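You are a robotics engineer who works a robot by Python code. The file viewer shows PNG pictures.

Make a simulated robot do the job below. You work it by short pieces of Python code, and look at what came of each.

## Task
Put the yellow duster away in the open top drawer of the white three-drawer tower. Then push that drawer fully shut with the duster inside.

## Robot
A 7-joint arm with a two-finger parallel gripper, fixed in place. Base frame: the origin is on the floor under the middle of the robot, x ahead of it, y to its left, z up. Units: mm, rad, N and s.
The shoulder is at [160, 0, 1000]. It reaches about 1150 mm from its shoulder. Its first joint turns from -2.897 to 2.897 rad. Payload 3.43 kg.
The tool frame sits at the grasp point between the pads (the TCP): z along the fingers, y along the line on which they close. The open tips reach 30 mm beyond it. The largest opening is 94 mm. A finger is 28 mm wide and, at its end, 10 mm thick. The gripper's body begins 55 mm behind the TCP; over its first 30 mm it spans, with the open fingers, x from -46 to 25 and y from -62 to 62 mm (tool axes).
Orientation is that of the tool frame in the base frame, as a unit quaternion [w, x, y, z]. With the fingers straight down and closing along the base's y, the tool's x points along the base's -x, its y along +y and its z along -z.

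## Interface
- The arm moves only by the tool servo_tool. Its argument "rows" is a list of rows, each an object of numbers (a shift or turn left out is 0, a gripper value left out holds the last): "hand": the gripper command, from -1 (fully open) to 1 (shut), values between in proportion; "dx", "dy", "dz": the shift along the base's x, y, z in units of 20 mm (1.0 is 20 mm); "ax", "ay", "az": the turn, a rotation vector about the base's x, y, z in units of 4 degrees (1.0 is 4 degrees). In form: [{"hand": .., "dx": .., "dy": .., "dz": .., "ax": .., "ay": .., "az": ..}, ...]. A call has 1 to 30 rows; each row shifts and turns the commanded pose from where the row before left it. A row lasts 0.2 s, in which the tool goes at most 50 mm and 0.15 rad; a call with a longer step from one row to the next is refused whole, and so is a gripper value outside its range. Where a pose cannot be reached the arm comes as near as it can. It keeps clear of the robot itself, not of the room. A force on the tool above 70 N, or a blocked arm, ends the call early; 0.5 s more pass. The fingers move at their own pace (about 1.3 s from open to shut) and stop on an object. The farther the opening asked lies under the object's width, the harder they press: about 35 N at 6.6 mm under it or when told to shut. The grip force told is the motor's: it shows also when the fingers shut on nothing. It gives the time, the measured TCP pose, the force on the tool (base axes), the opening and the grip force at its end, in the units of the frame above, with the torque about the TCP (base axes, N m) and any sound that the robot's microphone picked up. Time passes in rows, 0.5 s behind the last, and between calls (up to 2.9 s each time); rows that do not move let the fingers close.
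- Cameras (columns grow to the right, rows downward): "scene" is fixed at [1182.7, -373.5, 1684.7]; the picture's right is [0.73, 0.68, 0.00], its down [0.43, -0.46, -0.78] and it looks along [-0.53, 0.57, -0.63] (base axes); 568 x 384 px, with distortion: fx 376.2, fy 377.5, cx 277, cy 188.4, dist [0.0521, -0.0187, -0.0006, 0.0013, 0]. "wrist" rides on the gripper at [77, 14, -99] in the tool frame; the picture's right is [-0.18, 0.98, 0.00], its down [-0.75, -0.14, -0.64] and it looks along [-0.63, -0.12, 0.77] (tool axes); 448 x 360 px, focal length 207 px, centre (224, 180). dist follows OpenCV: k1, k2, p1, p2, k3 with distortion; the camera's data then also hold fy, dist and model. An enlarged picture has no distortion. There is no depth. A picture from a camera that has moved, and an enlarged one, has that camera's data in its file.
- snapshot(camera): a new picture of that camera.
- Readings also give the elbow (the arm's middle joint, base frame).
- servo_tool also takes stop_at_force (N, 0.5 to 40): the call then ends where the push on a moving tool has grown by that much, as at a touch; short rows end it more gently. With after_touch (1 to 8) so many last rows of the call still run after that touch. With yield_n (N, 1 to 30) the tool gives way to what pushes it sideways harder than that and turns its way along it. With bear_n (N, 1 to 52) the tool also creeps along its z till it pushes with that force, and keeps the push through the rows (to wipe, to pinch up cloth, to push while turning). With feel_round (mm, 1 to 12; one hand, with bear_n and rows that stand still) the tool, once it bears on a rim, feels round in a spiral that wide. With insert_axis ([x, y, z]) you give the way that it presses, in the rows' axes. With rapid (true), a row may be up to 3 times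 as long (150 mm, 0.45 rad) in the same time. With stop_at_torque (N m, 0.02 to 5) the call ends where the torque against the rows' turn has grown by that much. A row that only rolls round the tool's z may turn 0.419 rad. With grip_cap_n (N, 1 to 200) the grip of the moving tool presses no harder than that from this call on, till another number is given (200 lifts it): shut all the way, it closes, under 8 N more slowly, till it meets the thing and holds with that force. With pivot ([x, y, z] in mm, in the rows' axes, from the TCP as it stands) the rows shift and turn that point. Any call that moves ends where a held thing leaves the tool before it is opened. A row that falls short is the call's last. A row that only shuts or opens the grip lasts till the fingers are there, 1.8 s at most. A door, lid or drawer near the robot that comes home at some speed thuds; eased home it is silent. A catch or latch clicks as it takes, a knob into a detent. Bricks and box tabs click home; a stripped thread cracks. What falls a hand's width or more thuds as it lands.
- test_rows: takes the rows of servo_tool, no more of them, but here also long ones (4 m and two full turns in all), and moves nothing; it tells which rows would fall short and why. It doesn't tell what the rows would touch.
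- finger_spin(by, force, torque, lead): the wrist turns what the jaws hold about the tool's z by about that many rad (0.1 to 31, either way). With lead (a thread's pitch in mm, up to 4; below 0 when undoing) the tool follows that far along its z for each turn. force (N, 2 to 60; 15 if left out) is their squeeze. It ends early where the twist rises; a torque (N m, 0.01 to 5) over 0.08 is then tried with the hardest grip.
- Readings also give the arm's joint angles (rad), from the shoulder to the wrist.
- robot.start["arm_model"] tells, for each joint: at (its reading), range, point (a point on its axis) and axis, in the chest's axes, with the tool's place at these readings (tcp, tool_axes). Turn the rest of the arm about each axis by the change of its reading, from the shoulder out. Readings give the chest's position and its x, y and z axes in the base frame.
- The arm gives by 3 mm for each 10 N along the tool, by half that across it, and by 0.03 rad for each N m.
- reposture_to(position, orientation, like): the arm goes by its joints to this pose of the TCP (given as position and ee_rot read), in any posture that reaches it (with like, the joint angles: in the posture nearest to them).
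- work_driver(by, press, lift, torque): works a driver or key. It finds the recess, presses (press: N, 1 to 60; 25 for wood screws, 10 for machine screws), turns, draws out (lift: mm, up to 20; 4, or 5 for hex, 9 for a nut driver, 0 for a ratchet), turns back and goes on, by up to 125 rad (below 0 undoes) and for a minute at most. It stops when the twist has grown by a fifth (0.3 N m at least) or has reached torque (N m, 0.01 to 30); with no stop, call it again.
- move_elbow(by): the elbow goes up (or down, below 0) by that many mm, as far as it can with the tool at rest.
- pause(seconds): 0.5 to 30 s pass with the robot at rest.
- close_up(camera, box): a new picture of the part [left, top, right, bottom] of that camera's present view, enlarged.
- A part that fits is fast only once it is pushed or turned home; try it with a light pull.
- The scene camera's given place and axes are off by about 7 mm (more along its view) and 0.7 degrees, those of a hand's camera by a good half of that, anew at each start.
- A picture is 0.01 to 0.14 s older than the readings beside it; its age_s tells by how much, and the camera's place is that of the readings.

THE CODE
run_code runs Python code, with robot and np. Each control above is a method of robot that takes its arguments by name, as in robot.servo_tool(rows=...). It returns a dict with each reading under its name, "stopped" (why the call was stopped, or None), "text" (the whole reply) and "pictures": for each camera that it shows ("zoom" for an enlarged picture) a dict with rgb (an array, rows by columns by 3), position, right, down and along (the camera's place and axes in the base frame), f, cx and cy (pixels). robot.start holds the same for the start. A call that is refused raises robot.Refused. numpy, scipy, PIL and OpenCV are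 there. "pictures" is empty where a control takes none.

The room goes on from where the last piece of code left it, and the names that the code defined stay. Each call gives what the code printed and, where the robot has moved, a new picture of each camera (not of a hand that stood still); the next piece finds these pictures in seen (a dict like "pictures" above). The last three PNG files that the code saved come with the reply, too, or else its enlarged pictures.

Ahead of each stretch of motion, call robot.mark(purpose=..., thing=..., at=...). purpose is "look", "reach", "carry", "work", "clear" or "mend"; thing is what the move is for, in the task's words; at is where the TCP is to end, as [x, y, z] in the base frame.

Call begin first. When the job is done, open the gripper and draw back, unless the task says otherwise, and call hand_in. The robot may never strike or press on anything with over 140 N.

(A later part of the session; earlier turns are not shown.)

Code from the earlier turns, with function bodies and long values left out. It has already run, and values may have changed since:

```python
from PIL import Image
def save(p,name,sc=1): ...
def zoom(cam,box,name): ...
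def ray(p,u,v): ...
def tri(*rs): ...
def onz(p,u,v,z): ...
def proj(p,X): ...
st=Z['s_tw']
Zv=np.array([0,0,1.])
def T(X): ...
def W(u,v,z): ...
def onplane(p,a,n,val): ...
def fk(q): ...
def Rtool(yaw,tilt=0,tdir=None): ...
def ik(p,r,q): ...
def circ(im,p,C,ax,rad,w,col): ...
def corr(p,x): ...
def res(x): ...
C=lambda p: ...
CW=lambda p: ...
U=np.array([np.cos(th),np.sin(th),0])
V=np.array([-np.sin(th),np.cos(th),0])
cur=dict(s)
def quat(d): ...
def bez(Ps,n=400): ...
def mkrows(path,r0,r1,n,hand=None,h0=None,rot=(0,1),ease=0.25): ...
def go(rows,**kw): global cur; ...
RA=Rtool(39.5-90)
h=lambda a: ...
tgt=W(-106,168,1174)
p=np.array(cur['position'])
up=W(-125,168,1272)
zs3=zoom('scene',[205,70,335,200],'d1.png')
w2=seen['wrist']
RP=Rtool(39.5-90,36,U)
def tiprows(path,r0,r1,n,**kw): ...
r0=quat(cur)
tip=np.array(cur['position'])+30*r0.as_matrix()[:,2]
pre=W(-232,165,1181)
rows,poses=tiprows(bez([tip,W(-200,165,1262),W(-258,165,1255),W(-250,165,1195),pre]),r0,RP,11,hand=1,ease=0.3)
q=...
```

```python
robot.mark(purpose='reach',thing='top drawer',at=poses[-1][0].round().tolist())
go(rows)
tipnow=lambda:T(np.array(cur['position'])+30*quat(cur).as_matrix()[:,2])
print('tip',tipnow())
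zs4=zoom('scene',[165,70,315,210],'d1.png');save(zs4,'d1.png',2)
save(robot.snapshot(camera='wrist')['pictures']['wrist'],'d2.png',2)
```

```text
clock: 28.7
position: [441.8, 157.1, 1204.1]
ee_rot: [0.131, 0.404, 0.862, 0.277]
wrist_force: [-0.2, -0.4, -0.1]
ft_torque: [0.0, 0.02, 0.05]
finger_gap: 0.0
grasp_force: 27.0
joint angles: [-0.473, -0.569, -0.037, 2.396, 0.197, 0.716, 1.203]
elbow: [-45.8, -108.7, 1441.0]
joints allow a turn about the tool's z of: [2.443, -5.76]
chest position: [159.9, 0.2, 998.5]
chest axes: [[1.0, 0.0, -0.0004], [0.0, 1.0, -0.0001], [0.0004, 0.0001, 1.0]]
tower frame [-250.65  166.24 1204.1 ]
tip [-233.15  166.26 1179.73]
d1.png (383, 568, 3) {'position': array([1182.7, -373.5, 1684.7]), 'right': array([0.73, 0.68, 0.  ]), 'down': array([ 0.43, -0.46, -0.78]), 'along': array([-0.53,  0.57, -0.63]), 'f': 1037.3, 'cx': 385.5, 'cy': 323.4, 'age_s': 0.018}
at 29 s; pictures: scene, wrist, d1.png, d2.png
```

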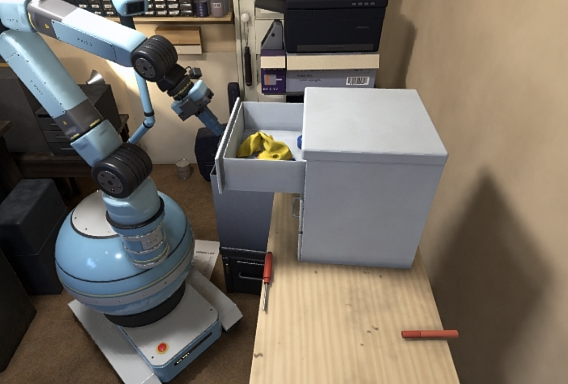

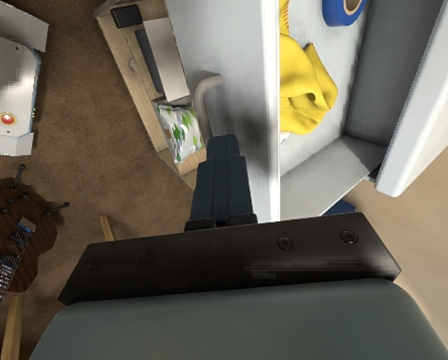

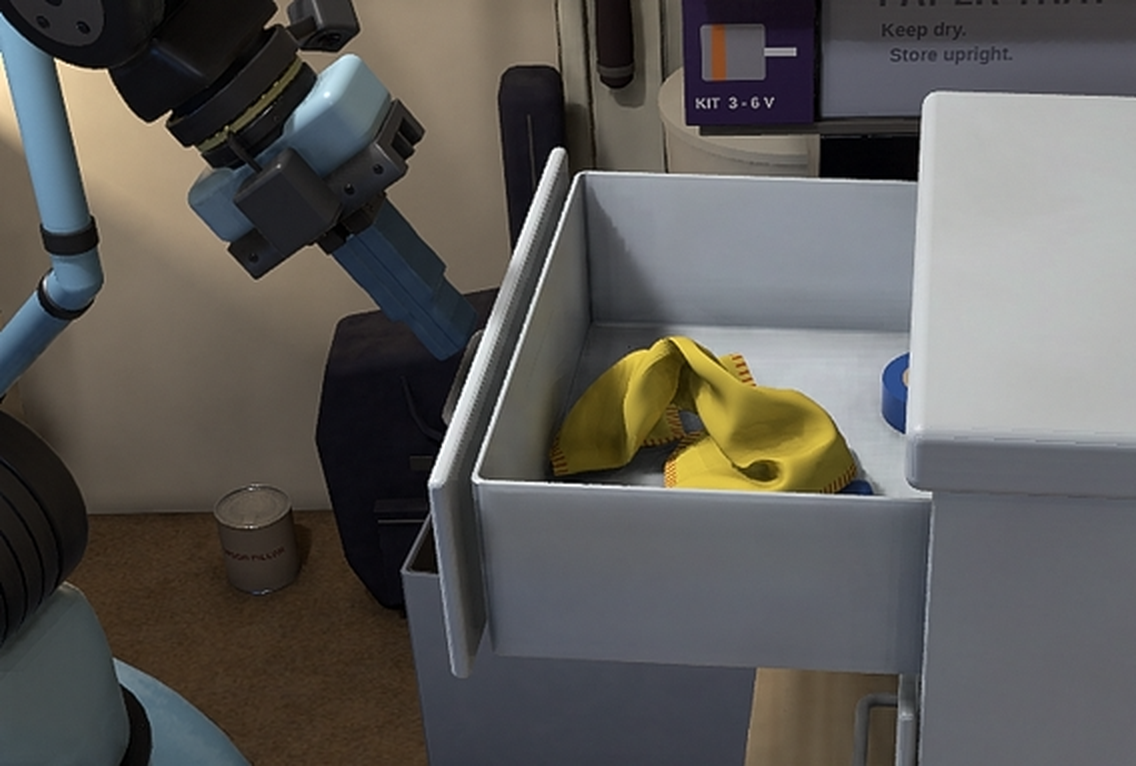

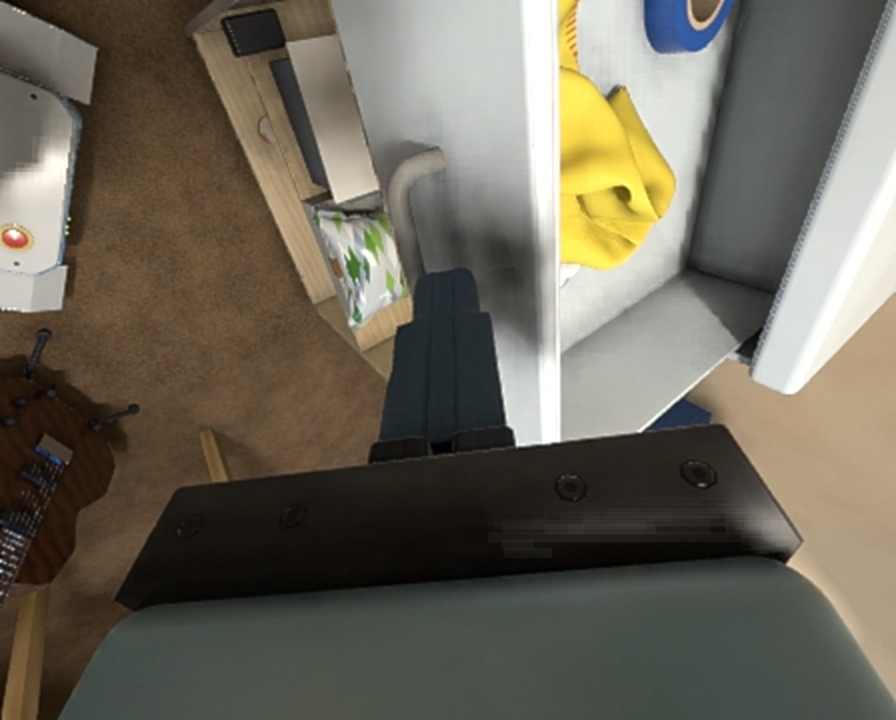

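```python
robot.mark(purpose='work',thing='top drawer',at=(np.array(cur['position'])+212*U).round().tolist())
mv=lambda d,**k:dict(dx=float(d[0]/20),dy=float(d[1]/20),dz=float(d[2]/20),**k)
go([mv(U*9.5)]*20+[mv(U*4)]*8,stop_at_force=12)
print('tip',tipnow())
zs5=zoom('scene',[240,70,370,220],'d1.png');save(zs5,'d1.png',2)
save(robot.snapshot(camera='wrist')['pictures']['wrist'],'d2.png',2)
```

```text
clock: 38.7
position: [611.1, 295.6, 1204.6]
ee_rot: [0.131, 0.404, 0.862, 0.277]
wrist_force: [0.1, 0.3, 0.5]
ft_torque: [0.02, 0.01, 0.05]
finger_gap: 0.0
grasp_force: 27.4
joint angles: [-0.45, -0.096, 0.093, 2.054, 0.175, 0.571, 1.304]
elbow: [155.2, 3.0, 1500.3]
joints allow a turn about the tool's z of: [1.745, -4.363]
chest position: [160.0, 0.1, 998.5]
chest axes: [[1.0, 0.0, -0.0004], [0.0, 1.0, 0.0], [0.0004, 0.0, 1.0]]
heard: thud
stopped in row 28: the force on the tool changed by as much as was asked; the commanded pose now lies on the row's line, as far along as the tool got
tower frame [ -31.92  165.42 1204.6 ]
tip [ -14.42  165.44 1180.23]
d1.png (383, 568, 3) {'position': array([1182.7, -373.5, 1684.7]), 'right': array([0.73, 0.68, 0.  ]), 'down': array([ 0.43, -0.46, -0.78]), 'along': array([-0.53,  0.57, -0.63]), 'f': 968.2, 'cx': 212.3, 'cy': 301.8, 'age_s': 0.018}
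at 39 s; pictures: scene, wrist, d1.png, d2.png
```

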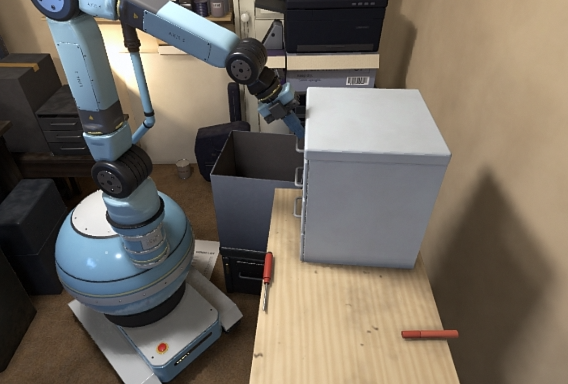

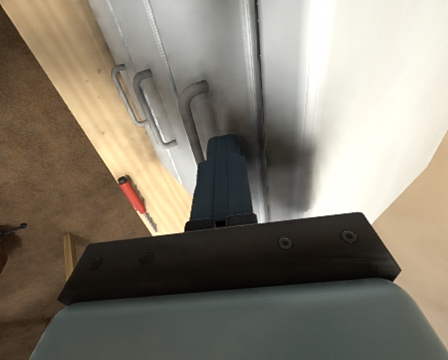

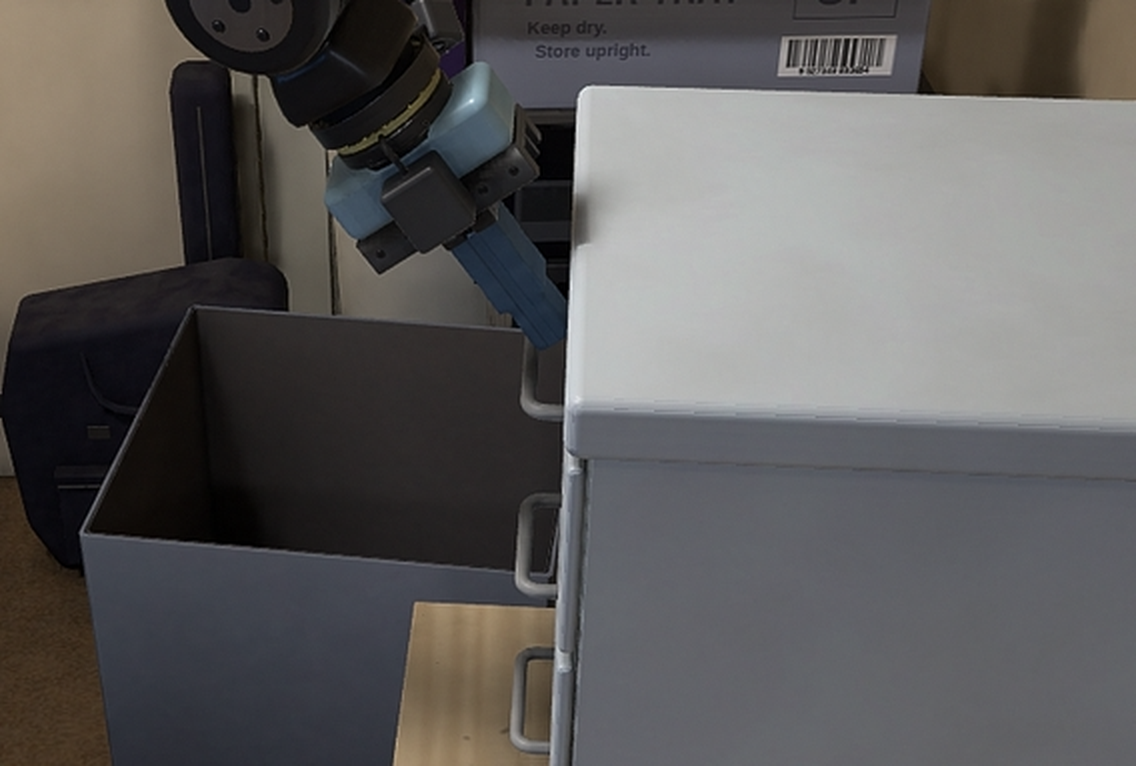

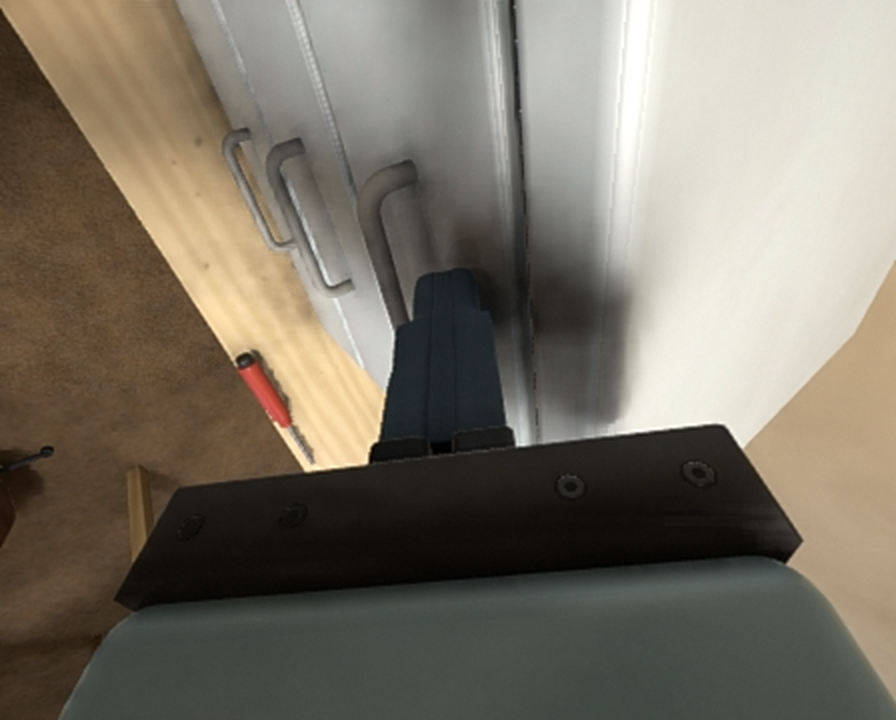

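```python
p=np.array(cur['position']);back=p-110*U+70*Zv
robot.mark(purpose='clear',thing='top drawer',at=back.round().tolist())
rows,_=mkrows(bez([p,p-60*U+15*Zv,back]),quat(cur),quat(cur),8,ease=0.3)
for i,r in enumerate(rows): r['hand']=1.0 if i<3 else -1.0
go(rows+[{'hand':-1.0}])
st2=zoom('scene',[280,75,460,280],'f0.png')
Image.fromarray(np.hstack([st['rgb'],st2['rgb']])).save('f0.png')
zf=zoom('scene',[280,135,330,225],'f1.png');save(zf,'f1.png',2)
save(robot.snapshot(camera='wrist')['pictures']['wrist'],'f2.png',2)
```

```text
clock: 40.9
position: [526.8, 225.6, 1274.6]
ee_rot: [0.133, 0.405, 0.86, 0.279]
wrist_force: [-0.3, -0.2, 0.5]
ft_torque: [0.03, 0.0, -0.01]
finger_gap: 94.0
grasp_force: 0.1
joint angles: [-0.429, -0.353, 0.047, 2.11, 0.201, 0.775, 1.258]
elbow: [39.5, -55.6, 1480.7]
joints allow a turn about the tool's z of: [2.269, -5.585]
chest position: [159.9, 0.1, 998.5]
chest axes: [[1.0, 0.0, -0.0003], [0.0, 1.0, 0.0], [0.0003, 0.0, 1.0]]
tower frame [-141.49  165.03 1274.6 ]
f0.png (383, 568, 3) {'position': array([1182.7, -373.5, 1684.7]), 'right': array([0.73, 0.68, 0.  ]), 'down': array([ 0.43, -0.46, -0.78]), 'along': array([-0.53,  0.57, -0.63]), 'f': 708.2, 'cx': 111.1, 'cy': 211.5, 'age_s': 0.03}
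f1.png (383, 568, 3) {'position': array([1182.7, -373.5, 1684.7]), 'right': array([0.73, 0.68, 0.  ]), 'down': array([ 0.43, -0.46, -0.78]), 'along': array([-0.53,  0.57, -0.63]), 'f': 1606.9, 'cx': 164.5, 'cy': 227.0, 'age_s': 0.03}
at 41 s; pictures: scene, wrist, f0.png, f1.png, f2.png
```

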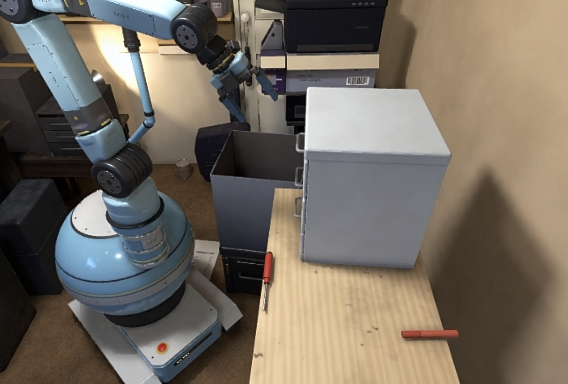

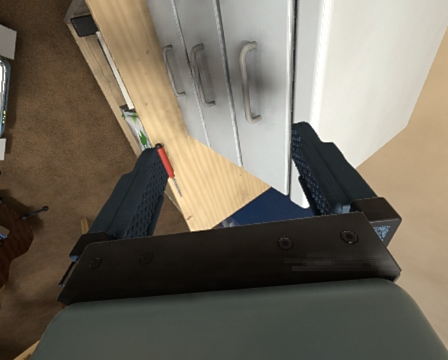

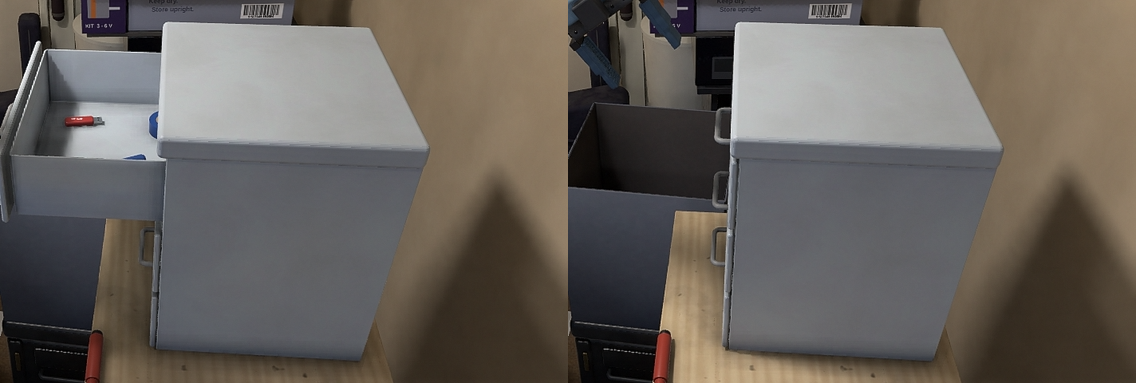

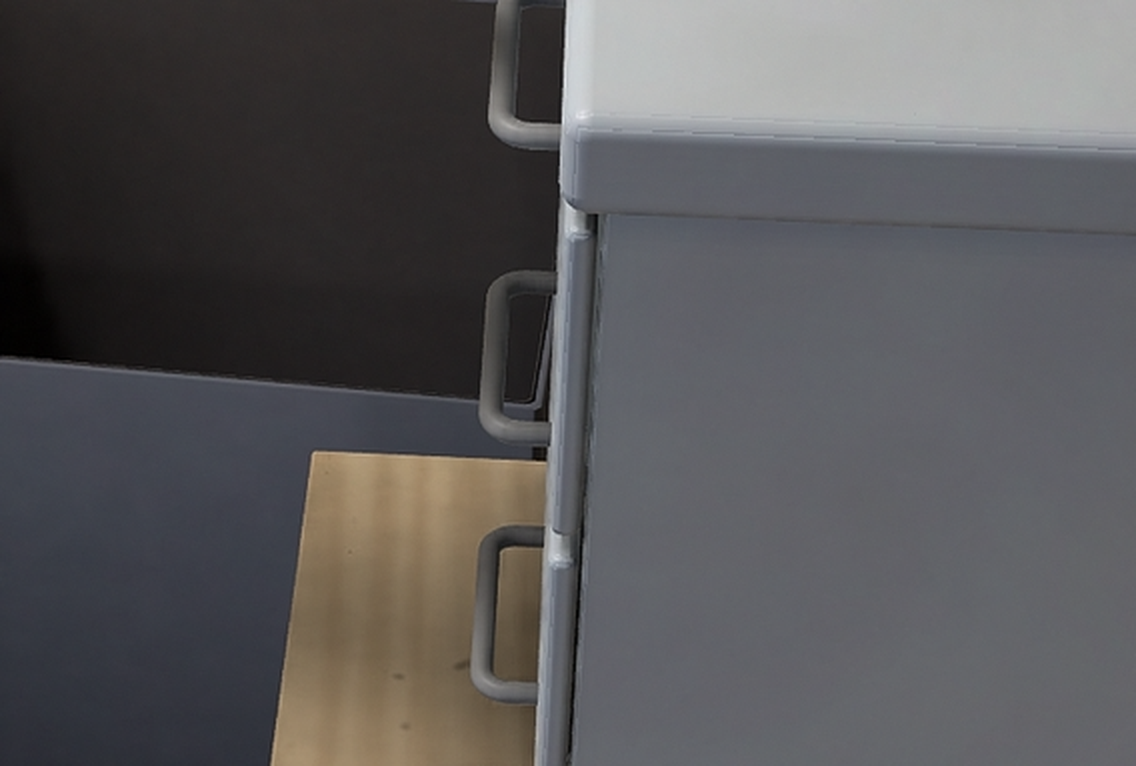

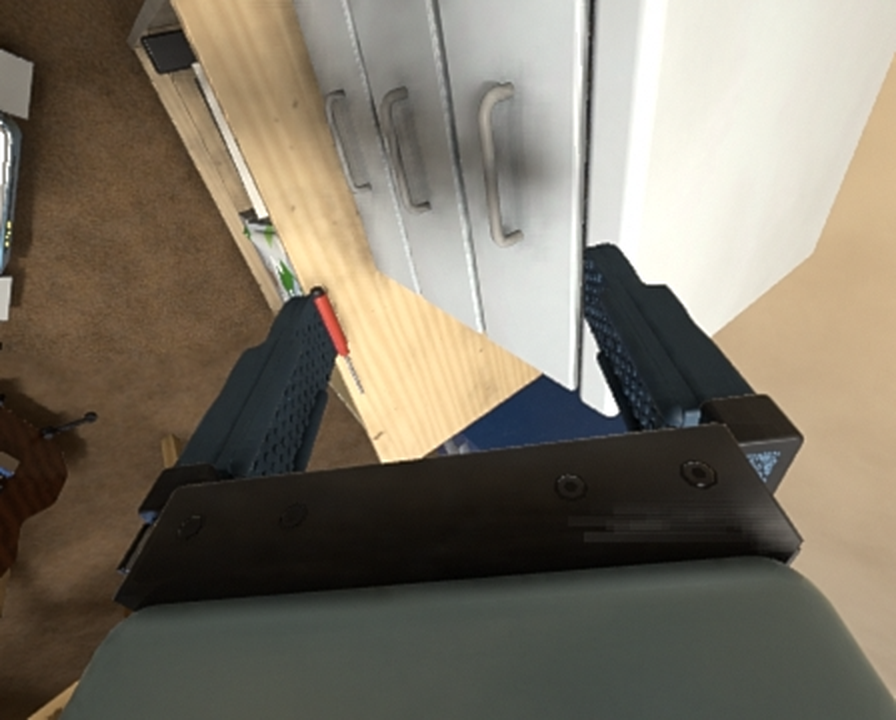

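Request:
hand_in()

```text
Handed in.
```

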